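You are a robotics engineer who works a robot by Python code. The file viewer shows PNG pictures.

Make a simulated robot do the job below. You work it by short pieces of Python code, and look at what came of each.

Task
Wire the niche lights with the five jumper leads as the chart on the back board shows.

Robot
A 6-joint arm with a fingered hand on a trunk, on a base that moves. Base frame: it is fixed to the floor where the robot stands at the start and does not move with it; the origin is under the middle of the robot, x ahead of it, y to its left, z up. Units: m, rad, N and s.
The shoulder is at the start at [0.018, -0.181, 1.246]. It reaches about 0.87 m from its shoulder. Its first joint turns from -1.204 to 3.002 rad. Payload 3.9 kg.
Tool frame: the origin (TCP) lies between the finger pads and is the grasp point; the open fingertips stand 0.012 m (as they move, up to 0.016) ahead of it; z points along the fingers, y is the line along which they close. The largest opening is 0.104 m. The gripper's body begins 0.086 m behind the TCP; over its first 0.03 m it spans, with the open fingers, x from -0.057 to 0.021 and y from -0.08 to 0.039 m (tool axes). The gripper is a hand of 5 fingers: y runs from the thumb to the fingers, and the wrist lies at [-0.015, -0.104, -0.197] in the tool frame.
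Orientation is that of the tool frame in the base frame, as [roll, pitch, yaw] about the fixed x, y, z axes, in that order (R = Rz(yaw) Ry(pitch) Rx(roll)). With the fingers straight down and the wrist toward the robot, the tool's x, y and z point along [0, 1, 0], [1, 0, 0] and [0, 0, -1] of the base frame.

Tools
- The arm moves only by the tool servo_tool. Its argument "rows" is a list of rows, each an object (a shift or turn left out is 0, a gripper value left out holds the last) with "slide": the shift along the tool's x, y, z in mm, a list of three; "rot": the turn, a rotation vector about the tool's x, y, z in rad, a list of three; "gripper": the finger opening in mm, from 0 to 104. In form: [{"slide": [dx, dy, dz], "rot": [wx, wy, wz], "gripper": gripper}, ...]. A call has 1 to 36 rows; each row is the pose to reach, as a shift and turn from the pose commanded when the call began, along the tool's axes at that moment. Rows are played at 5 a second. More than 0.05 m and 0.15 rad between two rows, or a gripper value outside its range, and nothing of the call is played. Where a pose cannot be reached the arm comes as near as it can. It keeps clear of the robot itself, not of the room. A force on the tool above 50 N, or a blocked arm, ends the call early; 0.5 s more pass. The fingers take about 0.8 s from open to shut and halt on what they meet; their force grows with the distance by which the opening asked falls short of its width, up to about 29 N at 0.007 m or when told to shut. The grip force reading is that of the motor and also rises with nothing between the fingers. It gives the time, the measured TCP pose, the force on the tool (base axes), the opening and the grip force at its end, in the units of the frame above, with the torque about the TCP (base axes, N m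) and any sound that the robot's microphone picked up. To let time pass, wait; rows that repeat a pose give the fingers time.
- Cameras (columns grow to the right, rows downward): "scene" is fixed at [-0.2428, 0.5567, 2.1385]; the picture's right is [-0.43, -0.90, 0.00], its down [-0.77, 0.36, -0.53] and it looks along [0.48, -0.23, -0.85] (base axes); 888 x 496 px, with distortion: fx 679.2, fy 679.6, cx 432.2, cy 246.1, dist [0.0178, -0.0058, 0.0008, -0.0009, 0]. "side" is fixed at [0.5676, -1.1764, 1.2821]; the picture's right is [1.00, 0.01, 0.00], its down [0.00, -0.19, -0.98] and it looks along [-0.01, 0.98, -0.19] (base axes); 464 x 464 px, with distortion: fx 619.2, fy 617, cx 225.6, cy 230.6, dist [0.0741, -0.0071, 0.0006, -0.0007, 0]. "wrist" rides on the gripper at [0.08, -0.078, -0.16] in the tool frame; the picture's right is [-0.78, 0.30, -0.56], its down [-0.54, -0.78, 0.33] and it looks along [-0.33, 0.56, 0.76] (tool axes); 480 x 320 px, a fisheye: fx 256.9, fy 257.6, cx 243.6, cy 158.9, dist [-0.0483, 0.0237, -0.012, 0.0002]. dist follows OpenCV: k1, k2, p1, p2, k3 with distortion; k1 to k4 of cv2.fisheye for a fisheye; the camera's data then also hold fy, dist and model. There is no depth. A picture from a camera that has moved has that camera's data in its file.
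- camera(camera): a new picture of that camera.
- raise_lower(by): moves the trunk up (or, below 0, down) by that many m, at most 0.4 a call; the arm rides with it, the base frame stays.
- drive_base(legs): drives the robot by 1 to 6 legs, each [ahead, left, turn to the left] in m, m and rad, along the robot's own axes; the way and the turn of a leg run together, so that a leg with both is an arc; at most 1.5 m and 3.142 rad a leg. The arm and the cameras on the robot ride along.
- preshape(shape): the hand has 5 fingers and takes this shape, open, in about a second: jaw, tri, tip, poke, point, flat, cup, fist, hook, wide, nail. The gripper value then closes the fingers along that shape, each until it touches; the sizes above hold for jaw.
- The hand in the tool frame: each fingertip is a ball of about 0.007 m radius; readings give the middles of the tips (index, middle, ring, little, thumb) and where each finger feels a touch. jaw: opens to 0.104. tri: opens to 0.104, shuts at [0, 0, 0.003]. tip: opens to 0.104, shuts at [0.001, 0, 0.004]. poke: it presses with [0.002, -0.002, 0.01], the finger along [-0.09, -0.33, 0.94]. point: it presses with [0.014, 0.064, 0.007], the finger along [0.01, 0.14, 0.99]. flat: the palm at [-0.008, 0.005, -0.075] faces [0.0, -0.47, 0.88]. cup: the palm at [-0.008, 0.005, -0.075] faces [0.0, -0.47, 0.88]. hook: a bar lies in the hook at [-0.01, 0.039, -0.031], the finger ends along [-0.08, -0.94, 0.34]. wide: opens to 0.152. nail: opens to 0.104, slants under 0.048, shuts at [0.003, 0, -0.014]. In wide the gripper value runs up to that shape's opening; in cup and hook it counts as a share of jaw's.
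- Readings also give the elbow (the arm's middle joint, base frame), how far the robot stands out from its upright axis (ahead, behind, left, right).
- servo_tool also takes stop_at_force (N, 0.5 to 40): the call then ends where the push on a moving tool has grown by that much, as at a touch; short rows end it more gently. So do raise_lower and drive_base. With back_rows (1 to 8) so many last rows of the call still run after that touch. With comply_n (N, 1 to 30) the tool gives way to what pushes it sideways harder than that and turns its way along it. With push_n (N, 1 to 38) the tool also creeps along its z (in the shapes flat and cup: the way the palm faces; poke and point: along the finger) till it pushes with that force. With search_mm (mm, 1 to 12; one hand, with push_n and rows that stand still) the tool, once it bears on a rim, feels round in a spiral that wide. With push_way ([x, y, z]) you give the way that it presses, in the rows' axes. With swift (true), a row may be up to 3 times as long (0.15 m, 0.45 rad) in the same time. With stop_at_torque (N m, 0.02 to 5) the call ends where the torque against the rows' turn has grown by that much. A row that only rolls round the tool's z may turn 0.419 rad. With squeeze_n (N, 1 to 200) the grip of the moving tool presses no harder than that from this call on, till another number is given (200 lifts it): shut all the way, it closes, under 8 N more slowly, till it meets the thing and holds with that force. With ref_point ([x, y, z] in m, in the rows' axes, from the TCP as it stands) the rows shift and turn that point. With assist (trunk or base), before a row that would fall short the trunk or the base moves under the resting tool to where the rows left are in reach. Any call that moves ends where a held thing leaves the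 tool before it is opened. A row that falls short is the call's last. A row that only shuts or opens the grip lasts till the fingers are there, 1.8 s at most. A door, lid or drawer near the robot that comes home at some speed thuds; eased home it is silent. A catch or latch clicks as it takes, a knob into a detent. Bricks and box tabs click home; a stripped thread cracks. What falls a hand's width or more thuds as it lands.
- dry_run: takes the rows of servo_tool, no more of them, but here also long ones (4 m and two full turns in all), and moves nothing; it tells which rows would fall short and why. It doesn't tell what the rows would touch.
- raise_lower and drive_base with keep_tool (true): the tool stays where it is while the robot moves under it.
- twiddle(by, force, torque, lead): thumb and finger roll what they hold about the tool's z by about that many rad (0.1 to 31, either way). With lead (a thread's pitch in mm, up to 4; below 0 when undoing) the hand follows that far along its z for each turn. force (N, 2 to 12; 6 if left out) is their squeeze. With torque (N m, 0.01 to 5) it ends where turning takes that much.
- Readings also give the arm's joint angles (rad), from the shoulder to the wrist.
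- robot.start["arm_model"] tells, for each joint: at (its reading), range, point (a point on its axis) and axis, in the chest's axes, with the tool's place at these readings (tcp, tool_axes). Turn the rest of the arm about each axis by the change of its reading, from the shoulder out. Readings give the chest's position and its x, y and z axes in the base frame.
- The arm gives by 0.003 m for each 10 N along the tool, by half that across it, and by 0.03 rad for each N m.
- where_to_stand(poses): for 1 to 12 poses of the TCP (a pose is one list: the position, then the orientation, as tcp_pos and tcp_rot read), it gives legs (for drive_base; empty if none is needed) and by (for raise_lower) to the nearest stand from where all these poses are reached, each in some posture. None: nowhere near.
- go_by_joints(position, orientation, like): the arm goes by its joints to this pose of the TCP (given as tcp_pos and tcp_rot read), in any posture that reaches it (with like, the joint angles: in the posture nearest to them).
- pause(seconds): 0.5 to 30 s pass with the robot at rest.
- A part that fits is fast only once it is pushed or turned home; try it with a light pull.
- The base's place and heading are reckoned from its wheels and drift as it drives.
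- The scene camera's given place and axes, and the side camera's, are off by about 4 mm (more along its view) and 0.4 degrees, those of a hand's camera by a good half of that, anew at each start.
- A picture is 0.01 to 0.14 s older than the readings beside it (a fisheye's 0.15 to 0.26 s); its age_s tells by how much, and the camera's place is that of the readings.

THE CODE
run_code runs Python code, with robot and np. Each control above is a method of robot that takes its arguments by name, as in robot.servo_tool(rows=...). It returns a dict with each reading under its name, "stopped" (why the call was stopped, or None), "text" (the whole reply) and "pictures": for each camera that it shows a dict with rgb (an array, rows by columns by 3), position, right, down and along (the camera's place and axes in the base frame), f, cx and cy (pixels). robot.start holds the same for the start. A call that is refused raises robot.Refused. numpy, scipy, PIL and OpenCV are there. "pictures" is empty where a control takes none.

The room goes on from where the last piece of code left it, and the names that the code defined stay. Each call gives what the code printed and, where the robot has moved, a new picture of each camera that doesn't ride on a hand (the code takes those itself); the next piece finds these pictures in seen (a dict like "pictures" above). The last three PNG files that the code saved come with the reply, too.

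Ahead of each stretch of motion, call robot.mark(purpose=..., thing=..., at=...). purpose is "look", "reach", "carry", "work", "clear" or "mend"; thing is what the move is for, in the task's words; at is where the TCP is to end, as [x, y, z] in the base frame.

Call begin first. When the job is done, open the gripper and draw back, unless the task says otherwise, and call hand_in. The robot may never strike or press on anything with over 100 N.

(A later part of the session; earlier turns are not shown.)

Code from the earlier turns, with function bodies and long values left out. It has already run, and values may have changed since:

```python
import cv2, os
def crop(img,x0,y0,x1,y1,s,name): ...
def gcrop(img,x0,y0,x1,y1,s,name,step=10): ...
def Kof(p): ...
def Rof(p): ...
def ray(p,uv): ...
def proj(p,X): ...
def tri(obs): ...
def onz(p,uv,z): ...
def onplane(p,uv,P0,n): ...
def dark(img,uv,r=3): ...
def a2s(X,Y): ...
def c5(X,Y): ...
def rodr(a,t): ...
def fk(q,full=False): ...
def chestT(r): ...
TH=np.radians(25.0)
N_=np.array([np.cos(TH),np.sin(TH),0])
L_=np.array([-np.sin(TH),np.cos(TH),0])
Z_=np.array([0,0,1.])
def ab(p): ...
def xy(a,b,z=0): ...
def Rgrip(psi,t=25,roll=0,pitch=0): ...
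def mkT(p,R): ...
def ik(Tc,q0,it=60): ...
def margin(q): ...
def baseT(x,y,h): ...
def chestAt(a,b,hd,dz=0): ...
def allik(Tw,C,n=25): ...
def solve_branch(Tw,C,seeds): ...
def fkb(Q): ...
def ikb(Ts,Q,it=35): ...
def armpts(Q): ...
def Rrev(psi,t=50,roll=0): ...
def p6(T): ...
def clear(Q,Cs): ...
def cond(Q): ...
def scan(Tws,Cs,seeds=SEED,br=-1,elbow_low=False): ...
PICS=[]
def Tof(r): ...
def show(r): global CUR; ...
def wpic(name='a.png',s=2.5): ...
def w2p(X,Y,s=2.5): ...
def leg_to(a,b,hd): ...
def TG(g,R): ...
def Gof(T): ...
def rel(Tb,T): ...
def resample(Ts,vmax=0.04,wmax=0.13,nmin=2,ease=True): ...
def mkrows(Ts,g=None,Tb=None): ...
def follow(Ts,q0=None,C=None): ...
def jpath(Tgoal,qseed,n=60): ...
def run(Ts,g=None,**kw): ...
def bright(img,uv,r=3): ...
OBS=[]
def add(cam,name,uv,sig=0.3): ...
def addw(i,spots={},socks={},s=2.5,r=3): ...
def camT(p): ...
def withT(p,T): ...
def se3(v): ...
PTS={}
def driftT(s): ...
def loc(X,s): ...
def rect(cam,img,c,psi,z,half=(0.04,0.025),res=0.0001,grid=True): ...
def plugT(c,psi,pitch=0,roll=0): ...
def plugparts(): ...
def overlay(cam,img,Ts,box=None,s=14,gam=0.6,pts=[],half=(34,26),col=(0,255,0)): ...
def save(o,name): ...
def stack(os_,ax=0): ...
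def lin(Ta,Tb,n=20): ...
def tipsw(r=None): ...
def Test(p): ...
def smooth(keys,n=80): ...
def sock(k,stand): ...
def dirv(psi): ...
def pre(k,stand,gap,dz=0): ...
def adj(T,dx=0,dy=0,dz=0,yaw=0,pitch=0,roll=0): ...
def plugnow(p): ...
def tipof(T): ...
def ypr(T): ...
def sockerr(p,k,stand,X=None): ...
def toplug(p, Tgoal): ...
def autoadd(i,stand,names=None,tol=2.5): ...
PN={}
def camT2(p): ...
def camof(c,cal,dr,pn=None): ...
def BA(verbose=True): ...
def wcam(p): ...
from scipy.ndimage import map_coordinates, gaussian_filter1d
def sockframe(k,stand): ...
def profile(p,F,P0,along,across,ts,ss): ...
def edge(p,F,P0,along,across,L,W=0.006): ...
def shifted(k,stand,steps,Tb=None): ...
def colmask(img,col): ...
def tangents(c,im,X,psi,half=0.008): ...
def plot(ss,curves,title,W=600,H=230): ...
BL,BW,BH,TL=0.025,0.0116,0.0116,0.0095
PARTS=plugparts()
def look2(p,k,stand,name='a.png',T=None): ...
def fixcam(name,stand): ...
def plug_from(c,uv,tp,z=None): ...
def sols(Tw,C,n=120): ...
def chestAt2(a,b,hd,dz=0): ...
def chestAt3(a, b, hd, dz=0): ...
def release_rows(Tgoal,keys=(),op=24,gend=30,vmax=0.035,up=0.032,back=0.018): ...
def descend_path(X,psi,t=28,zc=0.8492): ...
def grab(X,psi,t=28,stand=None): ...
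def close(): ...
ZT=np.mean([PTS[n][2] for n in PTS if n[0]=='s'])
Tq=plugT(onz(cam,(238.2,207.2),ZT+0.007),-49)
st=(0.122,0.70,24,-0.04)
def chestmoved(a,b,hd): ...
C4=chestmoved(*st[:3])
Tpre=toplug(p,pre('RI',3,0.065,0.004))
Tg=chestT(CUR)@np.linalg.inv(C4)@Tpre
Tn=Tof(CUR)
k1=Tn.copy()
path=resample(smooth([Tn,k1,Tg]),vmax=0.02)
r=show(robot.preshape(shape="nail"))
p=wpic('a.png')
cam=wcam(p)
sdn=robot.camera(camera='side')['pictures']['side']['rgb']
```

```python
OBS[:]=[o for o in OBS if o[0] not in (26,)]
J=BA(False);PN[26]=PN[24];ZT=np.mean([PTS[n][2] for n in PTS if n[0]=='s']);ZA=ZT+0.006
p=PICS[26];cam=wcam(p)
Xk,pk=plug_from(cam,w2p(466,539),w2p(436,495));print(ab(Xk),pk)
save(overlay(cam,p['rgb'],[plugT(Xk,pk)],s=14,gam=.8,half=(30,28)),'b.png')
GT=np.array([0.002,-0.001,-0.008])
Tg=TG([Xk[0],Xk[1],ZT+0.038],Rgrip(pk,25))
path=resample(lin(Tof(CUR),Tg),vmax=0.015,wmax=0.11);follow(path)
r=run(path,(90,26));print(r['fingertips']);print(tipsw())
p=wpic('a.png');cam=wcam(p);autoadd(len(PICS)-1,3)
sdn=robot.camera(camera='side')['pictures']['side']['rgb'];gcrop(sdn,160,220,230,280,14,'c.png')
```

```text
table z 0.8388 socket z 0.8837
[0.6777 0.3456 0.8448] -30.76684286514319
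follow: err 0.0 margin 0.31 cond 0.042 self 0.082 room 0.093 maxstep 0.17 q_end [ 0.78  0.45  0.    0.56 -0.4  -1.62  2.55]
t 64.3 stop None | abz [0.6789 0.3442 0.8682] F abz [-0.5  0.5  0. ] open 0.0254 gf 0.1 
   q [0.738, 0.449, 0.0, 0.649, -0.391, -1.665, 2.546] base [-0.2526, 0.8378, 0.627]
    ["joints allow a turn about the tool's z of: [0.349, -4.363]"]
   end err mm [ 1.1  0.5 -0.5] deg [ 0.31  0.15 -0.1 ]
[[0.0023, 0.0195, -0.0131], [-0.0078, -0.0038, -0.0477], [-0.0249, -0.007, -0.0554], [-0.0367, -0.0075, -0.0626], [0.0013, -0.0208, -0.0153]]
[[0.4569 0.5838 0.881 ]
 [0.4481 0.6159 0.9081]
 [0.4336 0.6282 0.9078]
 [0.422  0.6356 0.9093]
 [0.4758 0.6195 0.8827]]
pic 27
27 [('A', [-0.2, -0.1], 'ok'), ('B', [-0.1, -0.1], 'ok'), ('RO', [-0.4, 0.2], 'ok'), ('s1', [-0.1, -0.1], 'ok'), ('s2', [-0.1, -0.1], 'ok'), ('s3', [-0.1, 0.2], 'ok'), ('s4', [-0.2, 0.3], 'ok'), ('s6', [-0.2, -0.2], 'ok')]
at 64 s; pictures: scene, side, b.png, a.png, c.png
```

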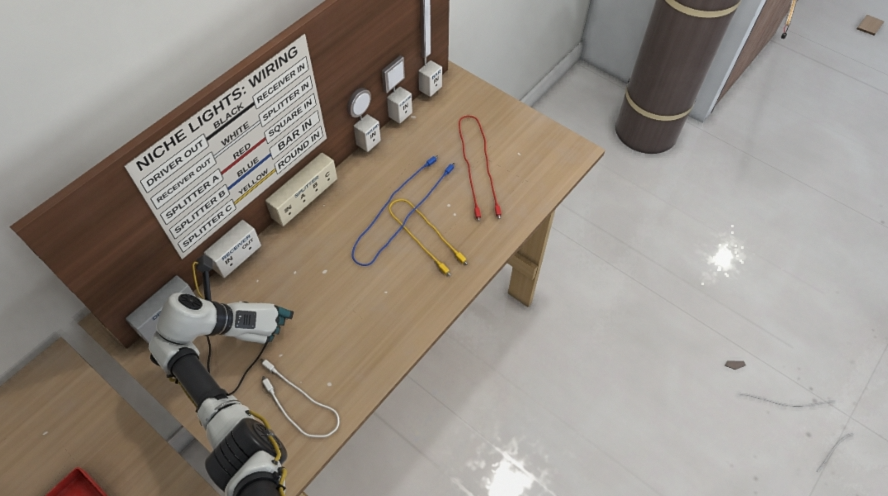

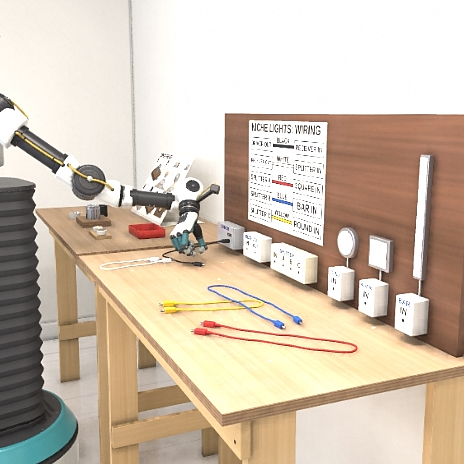

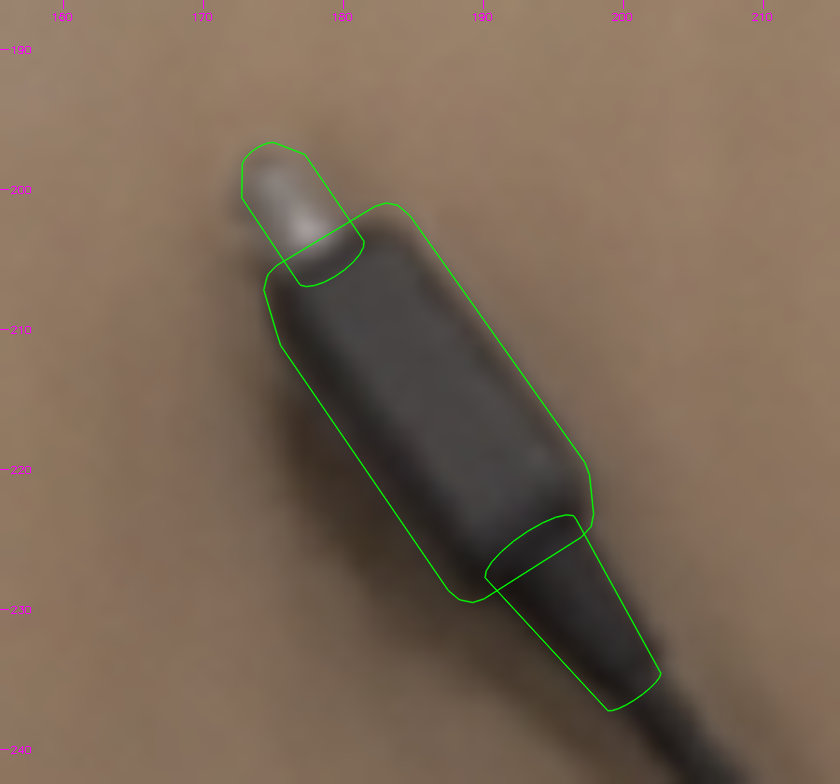

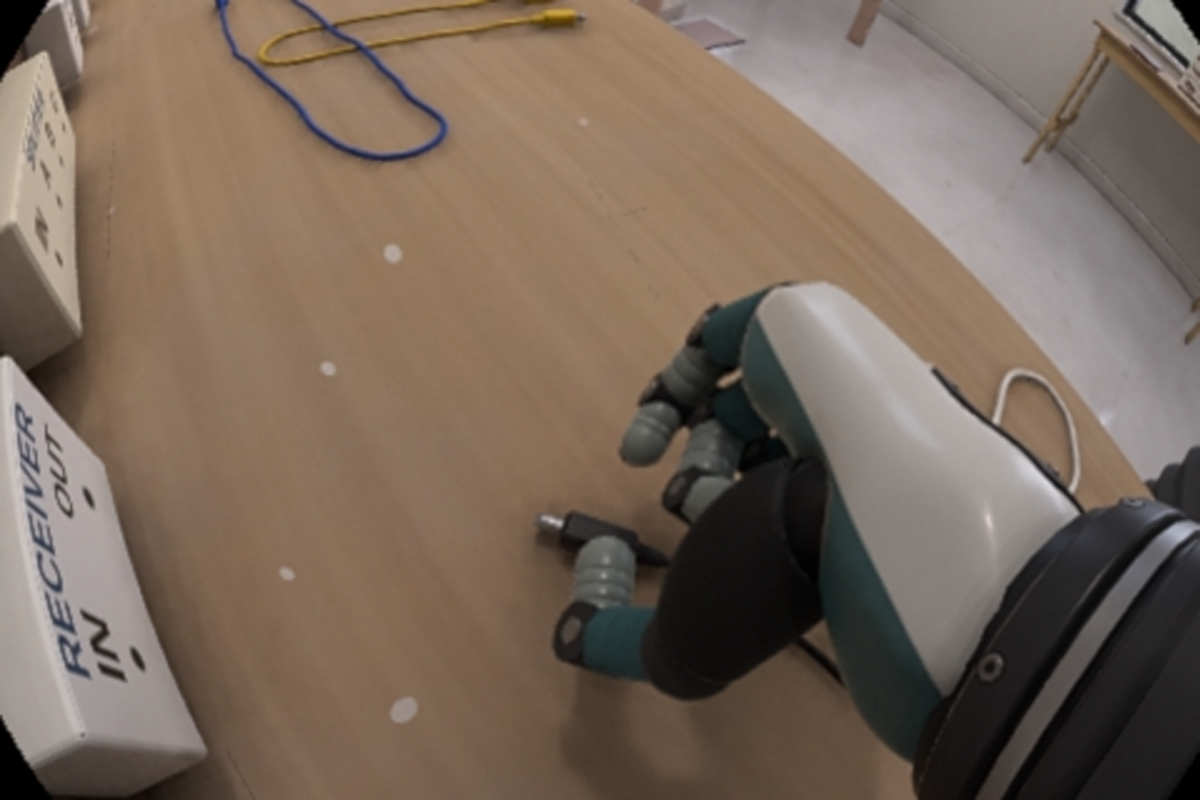

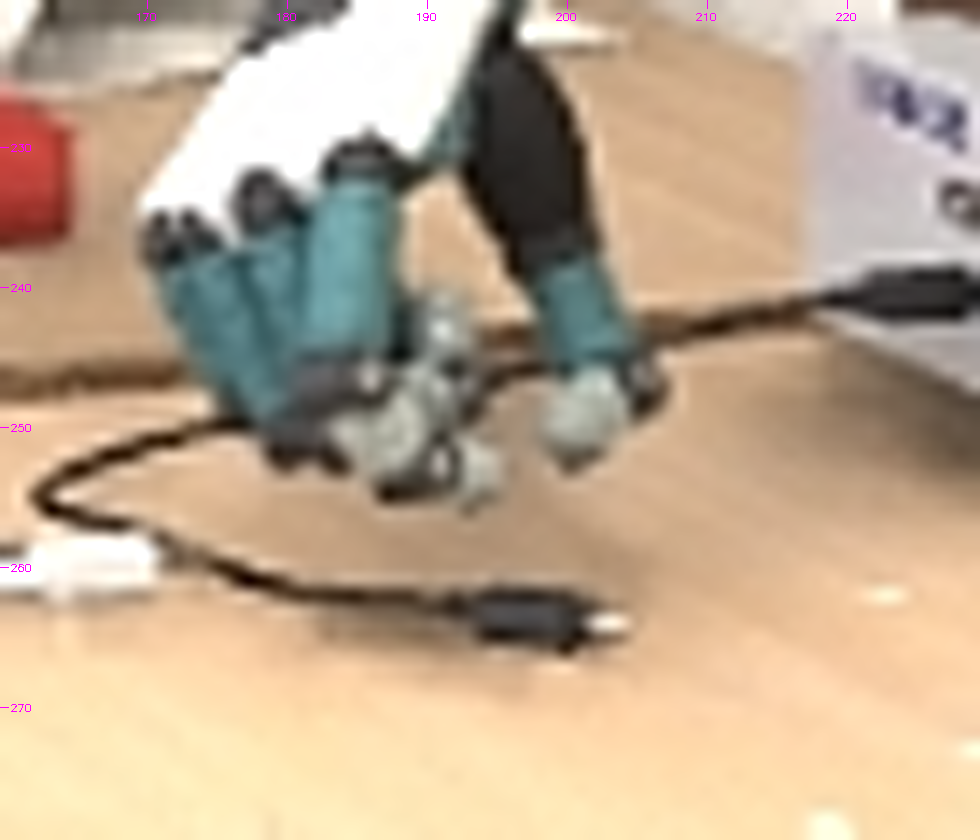

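```python
GT=np.array([0.0022,-0.0007,-0.014])
p=PICS[27];cam=wcam(p)
Xk=Xk+0.0005*dirv(pk+90);pk=-31.5
save(overlay(cam,p['rgb'],[plugT(Xk,pk)],s=12,gam=.8,half=(36,28)),'a.png')
def descend_path(X,psi,t=25,zc=None):
    zc=ZT+0.0085 if zc is None else zc
    Tn=Tof(CUR);R=Rgrip(psi,t);g=lambda z:TG([X[0],X[1],z],R)
    pth=resample(lin(Tn,g(zc+0.016)),vmax=0.015,wmax=0.1,ease=False)
    return pth,[g(zc+z) for z in (0.009,0.005,0.002,0,-0.002,-0.004)]
a_,b_=descend_path(Xk,pk,24);follow(a_+b_)
r=run(a_+b_,(24,24),stop_at_force=3);print(r['fingertips']);print(tipsw()[[0,4]]-[0,0,ZT])
p=wpic(None);autoadd(len(PICS)-1,3);cam=wcam(p)
save(overlay(cam,p['rgb'],[plugT(Xk,pk)],s=12,pts=tipsw()[[0,4]],half=(45,40)),'b.png')
sdn=robot.camera(camera='side')['pictures']['side']['rgb'];gcrop(sdn,160,230,230,280,14,'c.png')
```

```text
follow: err 0.075 margin 0.02 cond 0.001 self 0.096 room 0.074 maxstep 0.15 q_end [ 0.98  0.43  0.    0.09 -0.48 -1.37  2.67]
t 66.8 stop stopped in row 8: the force on the tool changed by as much as was asked; the commanded pose now lies on the row's line, as far along as the tool got | abz [0.6788 0.3431 0.8349] F abz [-0.1  0.7 -0.1] open 0.0235 gf 0.1 
   q [0.923, 0.424, 0.0, 0.215, -0.457, -1.44, 2.642] base [-0.2526, 0.8378, 0.626]
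    ['touch: [-, -, -, -, [-0.0018, -0.0218, -0.0059]]', "joints allow a turn about the tool's z of: [0.0, -4.189]", "stopped in row 8: the force on the tool changed by as much as was asked; the commanded pose now lies on the row's line, as far along as the tool got"]
   end err mm [-0.8  0.7  5.3] deg [-0.09 -0.16  0.12]
[[0.0023, 0.0189, -0.0133], [-0.0078, -0.0038, -0.0477], [-0.0249, -0.007, -0.0554], [-0.0367, -0.0075, -0.0626], [0.0013, -0.0196, -0.0148]]
[[0.4575 0.5834 0.0092]
 [0.4764 0.617  0.0102]]
pic 28
28 [('A', [0.4, -0.1], 'ok'), ('B', [0.5, 0.1], 'ok'), ('RI', [1.1, 1.2], 'ok'), ('s1', [1.1, 0.1], 'ok'), ('s11', [0.8, 0.3], 'ok'), ('s2', [1.1, 0.3], 'ok'), ('s3', [1.2, 0.8], 'ok'), ('s4', [1.5, 0.7], 'ok'), ('s6', [0.8, 0.1], 'ok')]
at 67 s; pictures: scene, side, a.png, b.png, c.png
```

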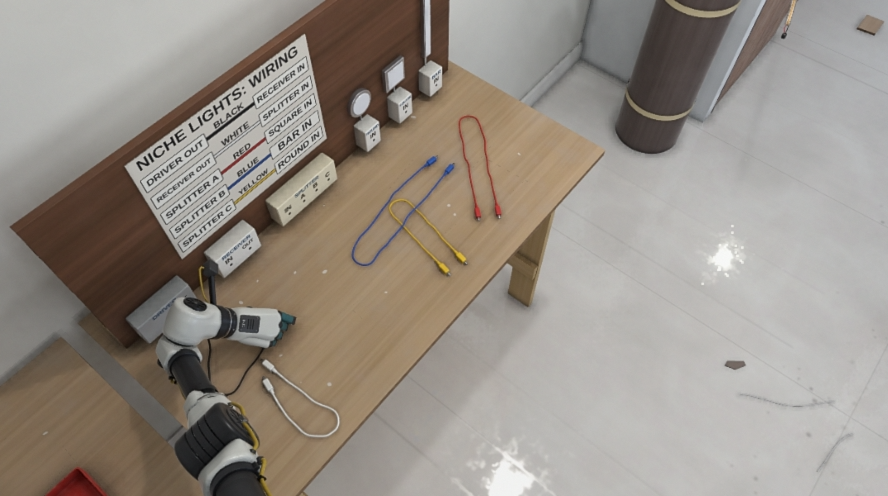

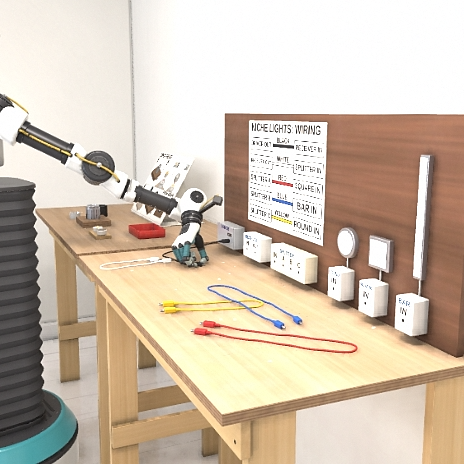

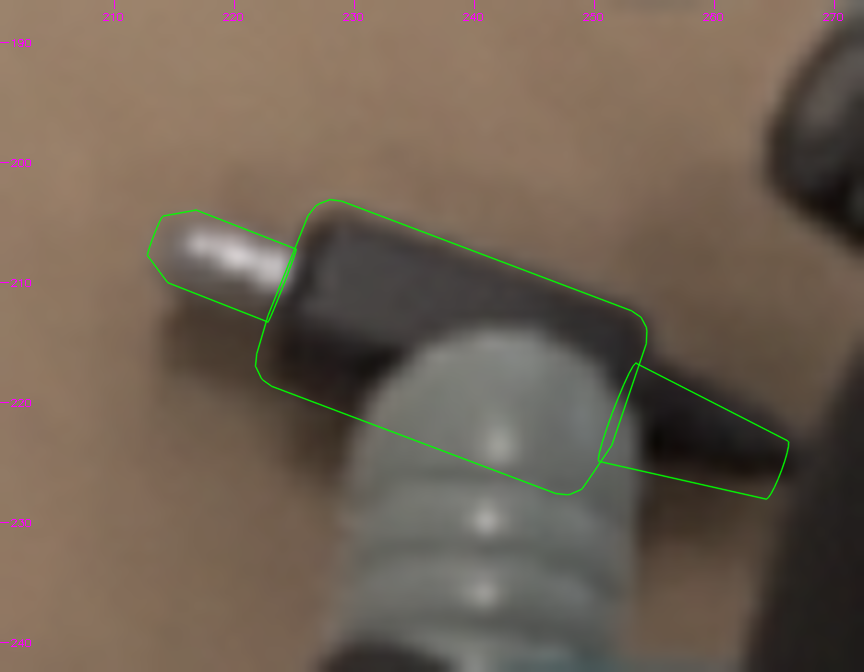

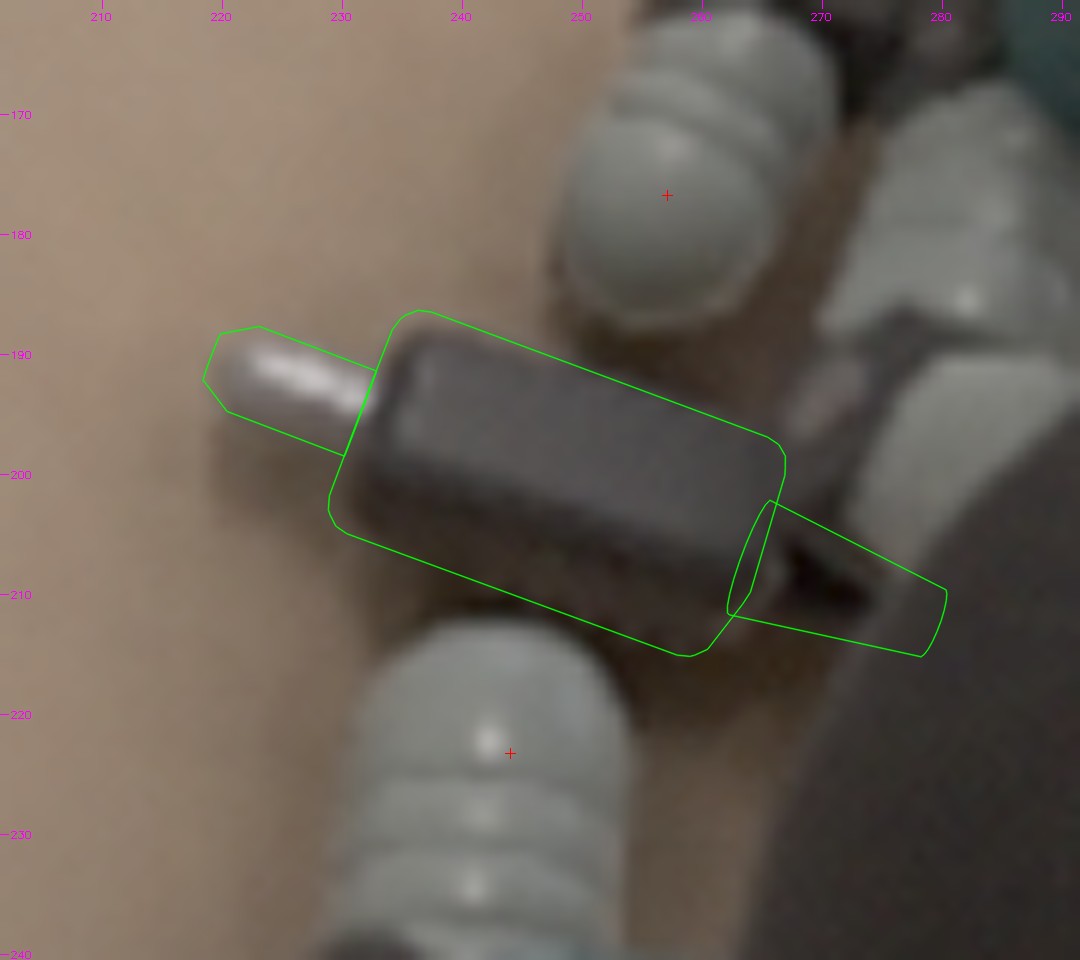

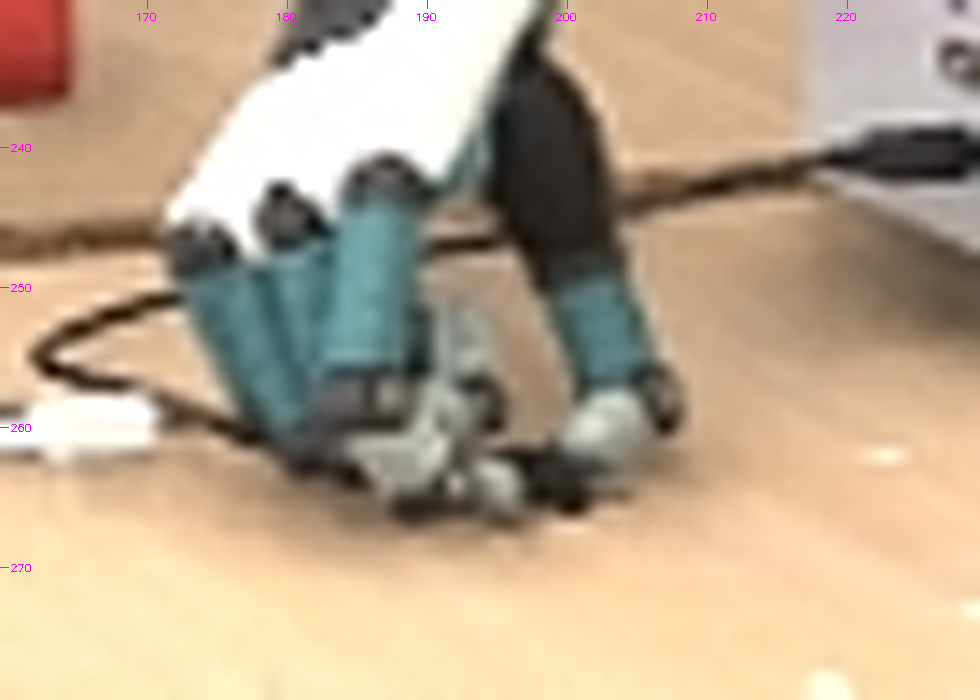

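```python
def down_way(): return [float(x) for x in Tof(CUR)[:3,:3].T@(-Z_)]
r=show(robot.servo_tool(rows=[{'gripper':0}]*5,squeeze_n=6,push_n=3,push_way=down_way()));print(r['fingertips']);print(tipsw()[[0,4]]-[0,0,ZT])
p=wpic(None);autoadd(len(PICS)-1,3);cam=wcam(p)
save(overlay(cam,p['rgb'],[plugT(Xk,pk)],s=12,pts=tipsw()[[0,4]],half=(45,40)),'b.png')
sdn=robot.camera(camera='side')['pictures']['side']['rgb'];gcrop(sdn,160,230,230,280,14,'c.png')
```

```text
t 69.2 stop None | abz [0.6787 0.3422 0.8335] F abz [-1.5 -0.3  4.3] open 0.0073 gf 5.6 
   q [0.934, 0.424, 0.0, 0.19, -0.464, -1.428, 2.649] base [-0.2526, 0.8378, 0.626]
    ['mean force: [-0.1, -0.47, 3.18]', 'touch: [[0.0012, 0.0066, -0.0096], -, -, -, [0.0025, -0.008, -0.0129]]', "joints allow a turn about the tool's z of: [0.0, -4.189]"]
[[0.0045, 0.01, -0.0133], [-0.0074, -0.0019, -0.0585], [-0.0246, -0.0043, -0.0638], [-0.0373, -0.0048, -0.0699], [0.0035, -0.013, -0.0152]]
[[0.4642 0.5892 0.0088]
 [0.4748 0.6097 0.01  ]]
pic 29
29 [('B', [0.1, 0.3], 'ok'), ('RI', [0.6, 0.8], 'ok'), ('s1', [0.2, 0.2], 'ok'), ('s11', [-0.1, 0.2], 'ok'), ('s2', [0.2, 0.3], 'ok'), ('s3', [0.4, 0.5], 'ok'), ('s4', [0.1, 0.3], 'ok'), ('s6', [0.0, -0.0], 'ok')]
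at 69 s; pictures: scene, side, b.png, c.png
```

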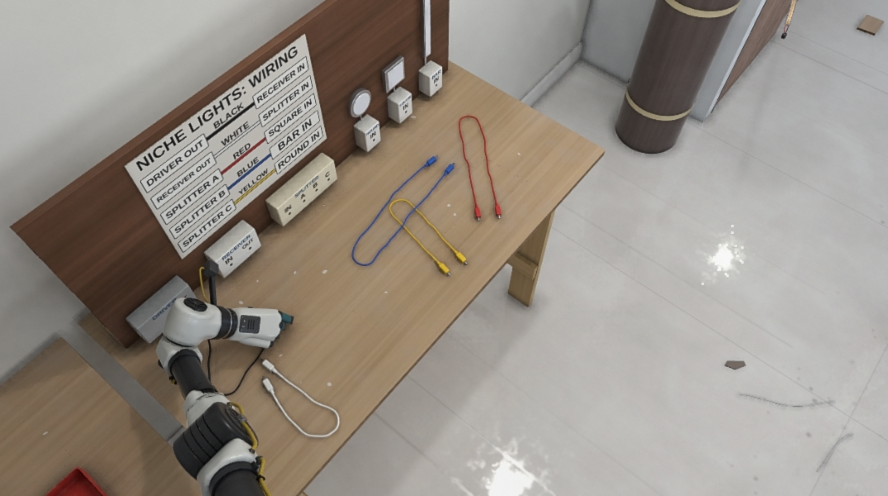

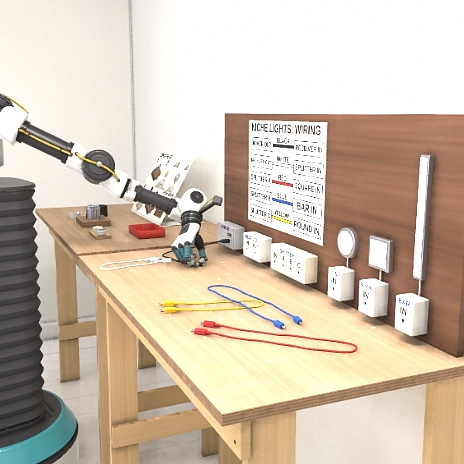

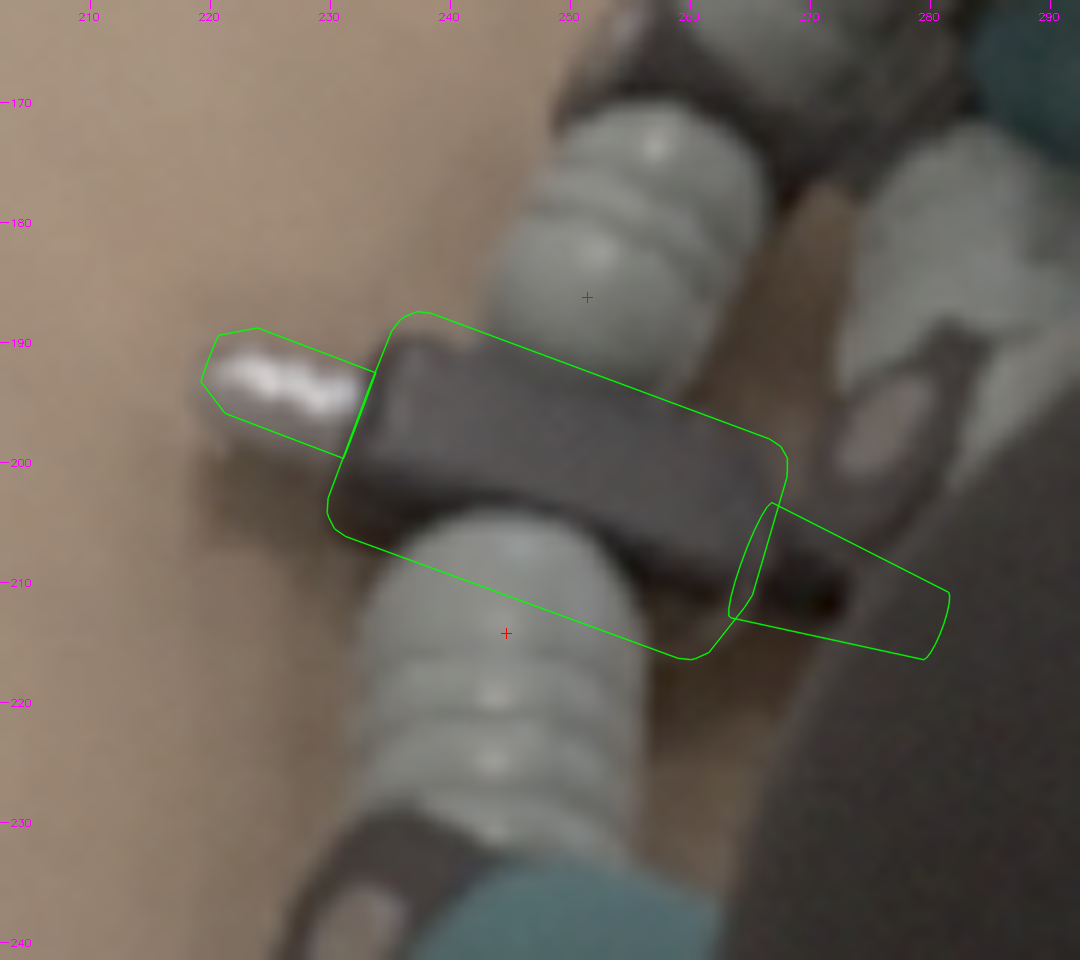

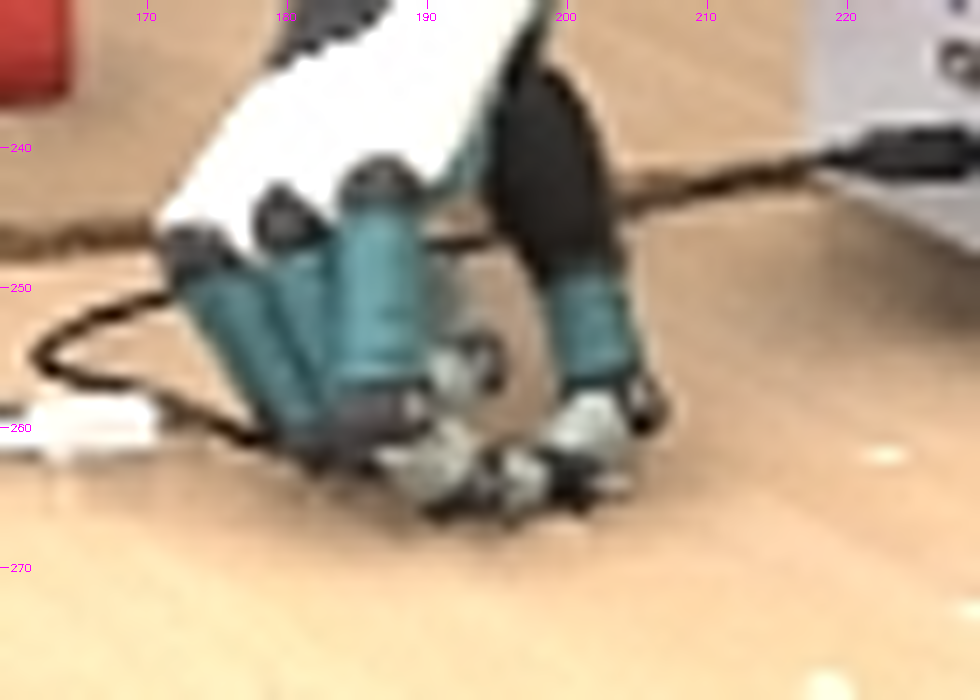

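```python
r=show(robot.servo_tool(rows=[{'gripper':0}]*3,squeeze_n=13));print(r['fingertips']);print(tipsw()[[0,4]]-[0,0,ZT])
p=wpic(None);autoadd(len(PICS)-1,3);cam=wcam(p)
save(overlay(cam,p['rgb'],[plugT(Xk,pk)],s=12,pts=tipsw()[[0,4]],half=(45,40)),'b.png')
```

```text
t 70.0 stop None | abz [0.679  0.3423 0.8334] F abz [0.2 0.4 3.7] open 0.0064 gf 13.4 
   q [0.979, 0.422, 0.0, 0.099, -0.485, -1.384, 2.67] base [-0.2526, 0.8378, 0.626]
    ['mean force: [-0.76, 0.41, 2.53]', 'touch: [[0.0008, 0.0043, -0.0107], -, -, -, [0.0009, -0.0088, -0.0109]]', "joints allow a turn about the tool's z of: [0.0, -4.189]"]
[[0.0048, 0.0087, -0.0129], [-0.0074, -0.0019, -0.0585], [-0.0256, -0.0053, -0.0651], [-0.0373, -0.0048, -0.0699], [0.0035, -0.013, -0.0152]]
[[0.4654 0.5902 0.0084]
 [0.475  0.6098 0.0099]]
pic 30
30 [('B', [0.3, 0.2], 'ok'), ('RI', [0.4, 0.3], 'ok'), ('s1', [0.2, 0.2], 'ok'), ('s11', [-0.2, 0.2], 'ok'), ('s2', [0.3, 0.2], 'ok'), ('s3', [0.4, 0.3], 'ok'), ('s4', [0.0, 0.2], 'ok'), ('s6', [0.1, 0.4], 'ok')]
at 70 s; pictures: scene, side, b.png
```

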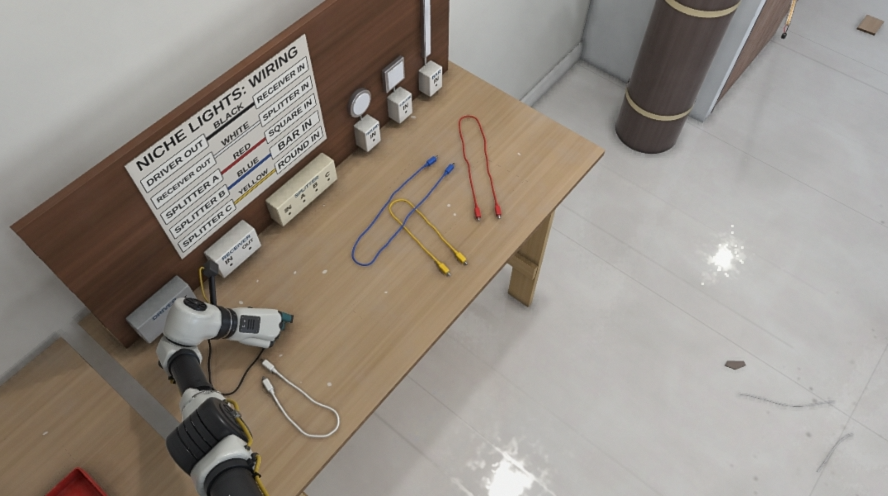

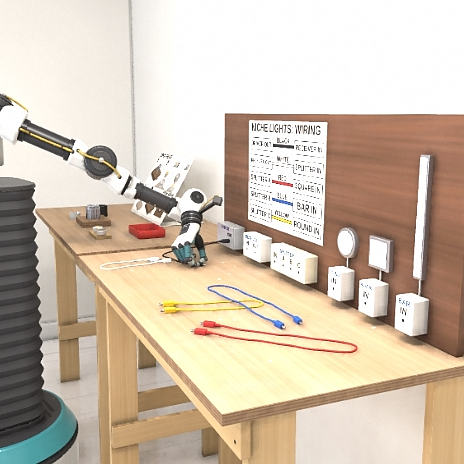

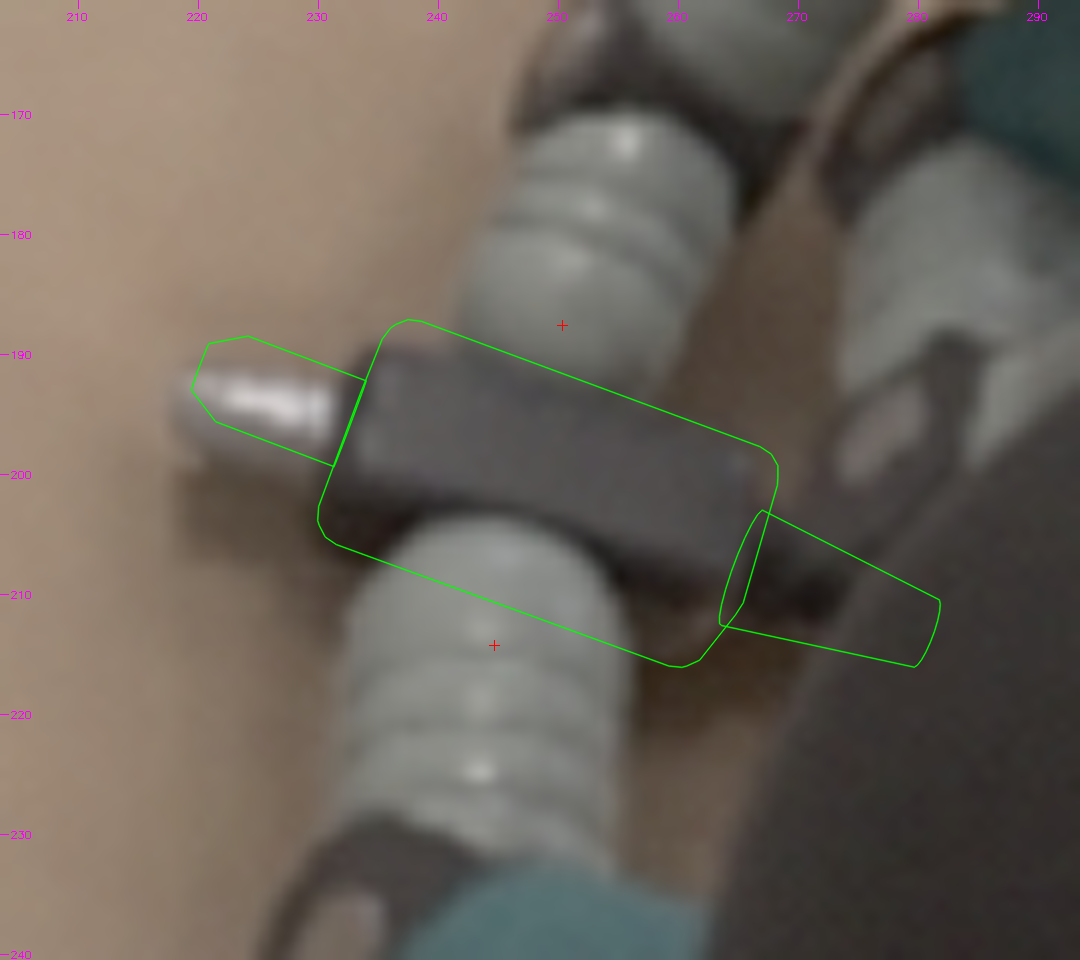

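```python
OBS[:]=[o for o in OBS if o[0] not in (22,29,5,8)]
J=BA(False);ZT=np.mean([PTS[n][2] for n in PTS if n[0]=='s']);ZA=ZT+0.006
p=PICS[30];cam=wcam(p)
Tq=plugT(onz(cam,(248.0,201.3),ZT+0.0062),-27.5)
HC=np.linalg.inv(camT(cam))@Tq
save(overlay(cam,p['rgb'],[Tq],(210,178,280,222),14,gam=.8),'c.png')
C4=chestmoved(*st[:3])
Tpre=toplug(p,pre('RI',3,0.05,0.002))
Tg=chestT(CUR)@np.linalg.inv(C4)@Tpre;print(ab(Tg[:3,3]),ab(Tpre[:3,3]))
Tn=Tof(CUR);k1=Tn.copy();k1[2,3]+=0.016;k1[:3,3]+=-0.003*N_+0.003*L_
path=[lin(Tn,k1,3)[1]]+resample(smooth([lin(Tn,k1,3)[1],k1,Tg]),vmax=0.015);follow(path[1:],q0=[0.8,0.43,0,0.45,-0.42,-1.55,2.6])
robot.mark(purpose="carry",thing="black lead's second plug to RECEIVER IN",at=[float(x) for x in toplug(p,pre('RI',3,0))[:3,3]])
r=run(path);print(r['fingertips'])
p=wpic('a.png');cam=wcam(p);autoadd(len(PICS)-1,3)
save(overlay(cam,p['rgb'],[plugnow(p)],(210,178,280,222),14,gam=.8),'b.png')
```

```text
table z 0.8388 socket z 0.8837
[0.6514 0.3497 0.8741] [0.7518 0.3168 0.8741]
follow: err 0.0 margin 0.35 cond 0.026 self 0.081 room 0.089 maxstep 0.3 q_end [ 0.2   0.63  0.    1.38 -0.14 -1.53  2.12]
t 72.8 stop None | abz [0.6513 0.3489 0.873 ] F abz [ 0.6 -1.3 -0.4] open 0.0058 gf 5.7 
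   q [0.202, 0.62, 0.0, 1.393, -0.147, -1.553, 2.117] base [-0.2526, 0.8378, 0.626]
    ['touch: [[0.0033, 0.004, -0.0122], -, -, -, [0.0031, -0.0073, -0.013]]', "joints allow a turn about the tool's z of: [1.222, -1.745]"]
   end err mm [-0.1 -0.8 -1.1] deg [-0.2  -0.4   0.07]
[[0.0039, 0.0097, -0.0134], [-0.0084, -0.0014, -0.0591], [-0.025, -0.0054, -0.0653], [-0.0366, -0.0044, -0.0712], [0.0035, -0.013, -0.0152]]
pic 31
31 [('A', [0.1, 0.7], 'ok'), ('RI', [0.2, -0.3], 'ok'), ('RO', [0.3, 0.2], 'ok'), ('SI', [0.1, 0.6], 'ok'), ('s1', [-0.5, 0.3], 'ok'), ('s2', [-0.4, 0.2], 'ok'), ('s3', [-0.1, -0.0], 'ok'), ('s4', [-0.2, -0.6], 'ok'), ('s6', [-0.6, 0.4], 'ok'), ('s9', [-0.3, 0.5], 'ok')]
at 73 s; pictures: scene, side, c.png, a.png, b.png
```

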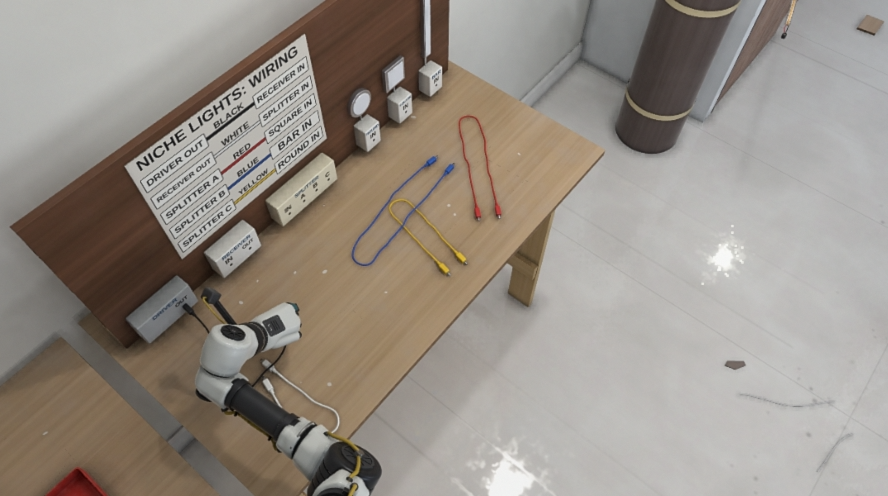

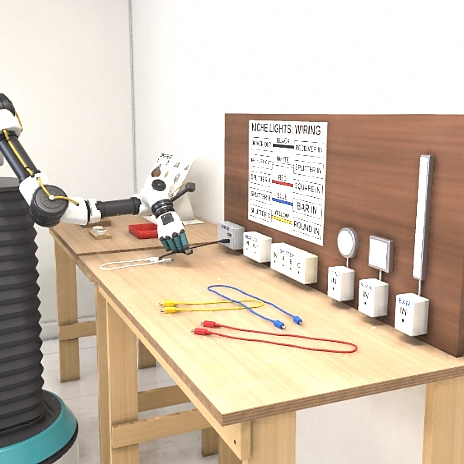

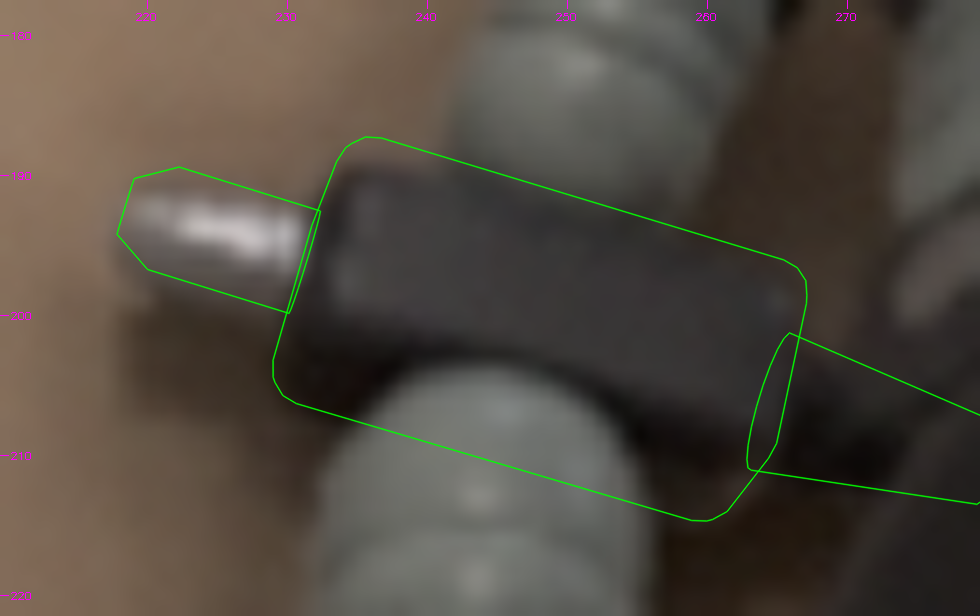

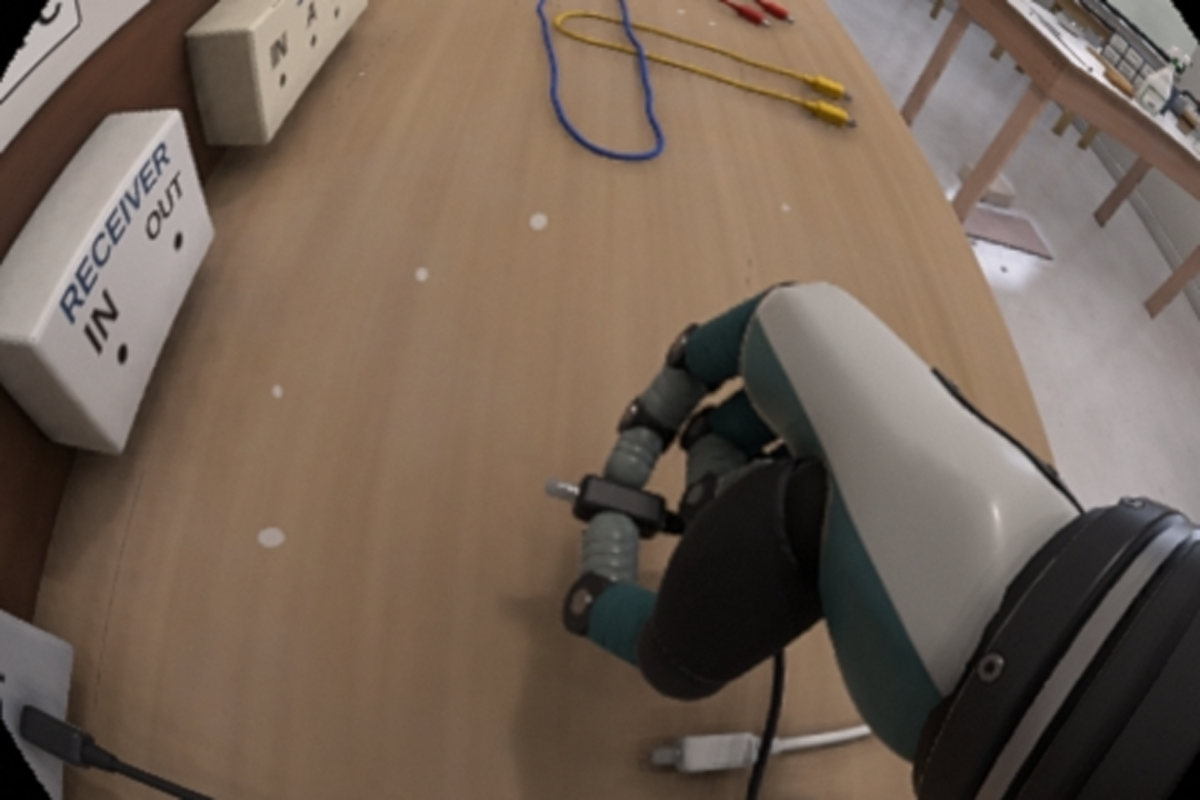

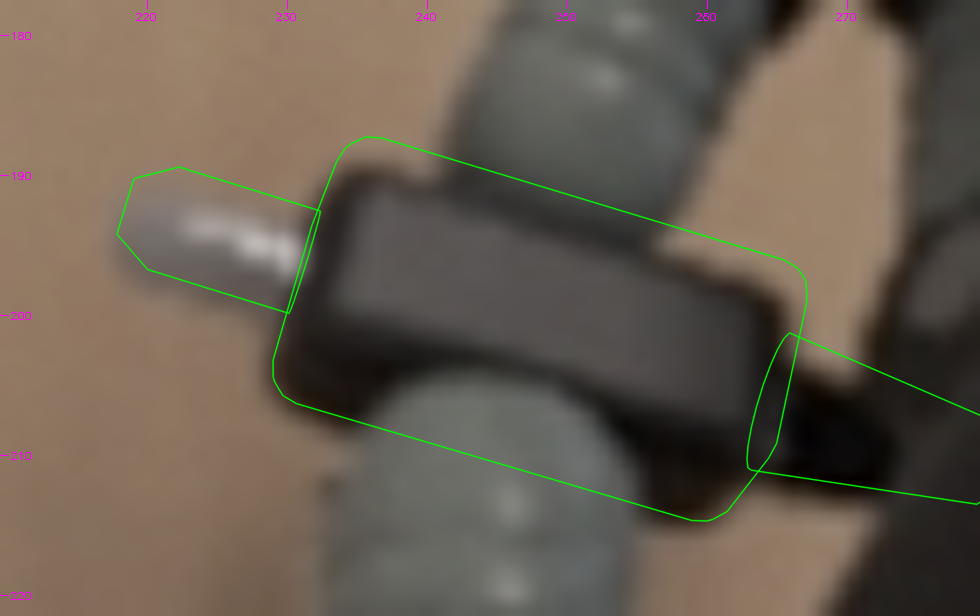

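```python
lg=leg_to(*st[:3]);print(lg)
r=show(robot.drive_base(legs=[lg]));print(ab(r['robot x, y, heading'][:2]+[0]),r['fingertips'])
p=wpic('a.png');i=len(PICS)-1;autoadd(i,4,None,tol=7)
from scipy.optimize import minimize
def outline(cam,T,parts,step=0.7):
    out=[];hs=[]
    for P in parts:
        uv=proj(cam,P@T[:3,:3].T+T[:3,3]).astype(np.float32);hs.append(cv2.convexHull(uv)[:,0].astype(float))
    for k,h in enumerate(hs):
        c=h.mean(0)
        for a_,b_ in zip(h,np.roll(h,-1,0)):
            L=np.linalg.norm(b_-a_)
            if L<1e-6: continue
            n=np.array([b_[1]-a_[1],a_[0]-b_[0]])/L;n*=np.sign(n@((a_+b_)/2-c));m=max(1,int(L/step))
            for f in (np.arange(m)+.5)/m:
                u=a_+(b_-a_)*f
                if any(j!=k and cv2.pointPolygonTest(hs[j].astype(np.float32),(float(u[0]),float(u[1])),True)>-0.7 for j in range(len(hs))): continue
                out.append((*u,*n,L/m,k))
    return np.array(out)
def mkparts(bl,bw,bh,tl,e=0.002):
    global BL,BW,BH,TL
    o=(BL,BW,BH,TL);BL,BW,BH,TL=bl,bw,bh,tl;P=plugparts();BL,BW,BH,TL=o;return P
def fitplug(cam,img,T,avoid=(),dims=False,parts=None,rad=12.5):
    g=cv2.GaussianBlur((img/255.)**1.6,(0,0),0.6);gx=np.gradient(g,axis=1);gy=np.gradient(g,axis=0)
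    def score(x):
        P=mkparts(*(np.array([BL,BW,BW,TL])+np.array([x[3],x[4],x[4],x[5]])/1000)) if dims else PARTS
        O=outline(cam,adj(T,x[0],x[1],0,x[2]*2),P[:2])
        w=O[:,4].copy()
        for a_ in avoid: w*=np.clip((np.linalg.norm(O[:,:2]-a_,axis=1)-rad)/2,0,1)
        s=np.sqrt(sum((map_coordinates(gx[...,c],[O[:,1],O[:,0]],order=1)*O[:,2]+map_coordinates(gy[...,c],[O[:,1],O[:,0]],order=1)*O[:,3])**2 for c in range(3)))
        return -(w*np.sqrt(s+1e-3)).sum()/w.sum()
    n=6 if dims else 3
    res=minimize(score,np.zeros(n),method='Nelder-Mead',options=dict(initial_simplex=np.vstack([np.zeros(n),0.8*np.eye(n)]),xatol=0.03,fatol=1e-5,maxfev=500))
    x=res.x;print('fit',x.round(2),round(res.fun,4));return adj(T,x[0],x[1],0,x[2]*2)
for k in (31,i):
    q_=PICS[k];cam=wcam(q_);av=proj(cam,tipsw(q_['r'])[[0,4]])
    Tq=fitplug(cam,q_['rgb'],adj(plugnow(q_),0.3,0.7),av,dims=True)
save(overlay(cam,p['rgb'],[Tq],(210,178,280,222),14,gam=.8),'b.png')
```

```text
[-0.052858791152495026, -0.1578358182035176, 0.22921133347722156]
t 75.2 stop None | abz [0.7519 0.3083 0.8726] F abz [ 0.7  0.1 -0.1] open 0.0058 gf 5.7 
   q [0.202, 0.62, 0.0, 1.393, -0.147, -1.552, 2.115] base [-0.1835, 0.6818, 0.856]
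    ['touch: [[0.0031, 0.0042, -0.0122], -, -, -, [0.0022, -0.0085, -0.0125]]']
[0.1218 0.6955 0.    ] [[0.0039, 0.0097, -0.0134], [-0.0084, -0.0014, -0.0591], [-0.025, -0.0054, -0.0653], [-0.0366, -0.0044, -0.0712], [0.0035, -0.013, -0.0152]]
pic 32
32 [('s13', [-1.3, -0.2], 'ok'), ('s2', [6.0, 3.3], 'ok'), ('s3', [-0.3, -3.2], 'ok'), ('s4', [-0.7, -3.9], 'ok'), ('s6', [-1.2, -1.6], 'ok'), ('s8', [-1.2, -0.5], 'ok'), ('s9', [-1.5, -0.8], 'ok')]
fit [-0.04  0.62  0.2   0.21 -0.21 -0.6 ] -0.2769
fit [ 0.07  0.57  0.1   0.16 -0.3  -0.63] -0.2259
at 75 s; pictures: scene, side, a.png, b.png
```

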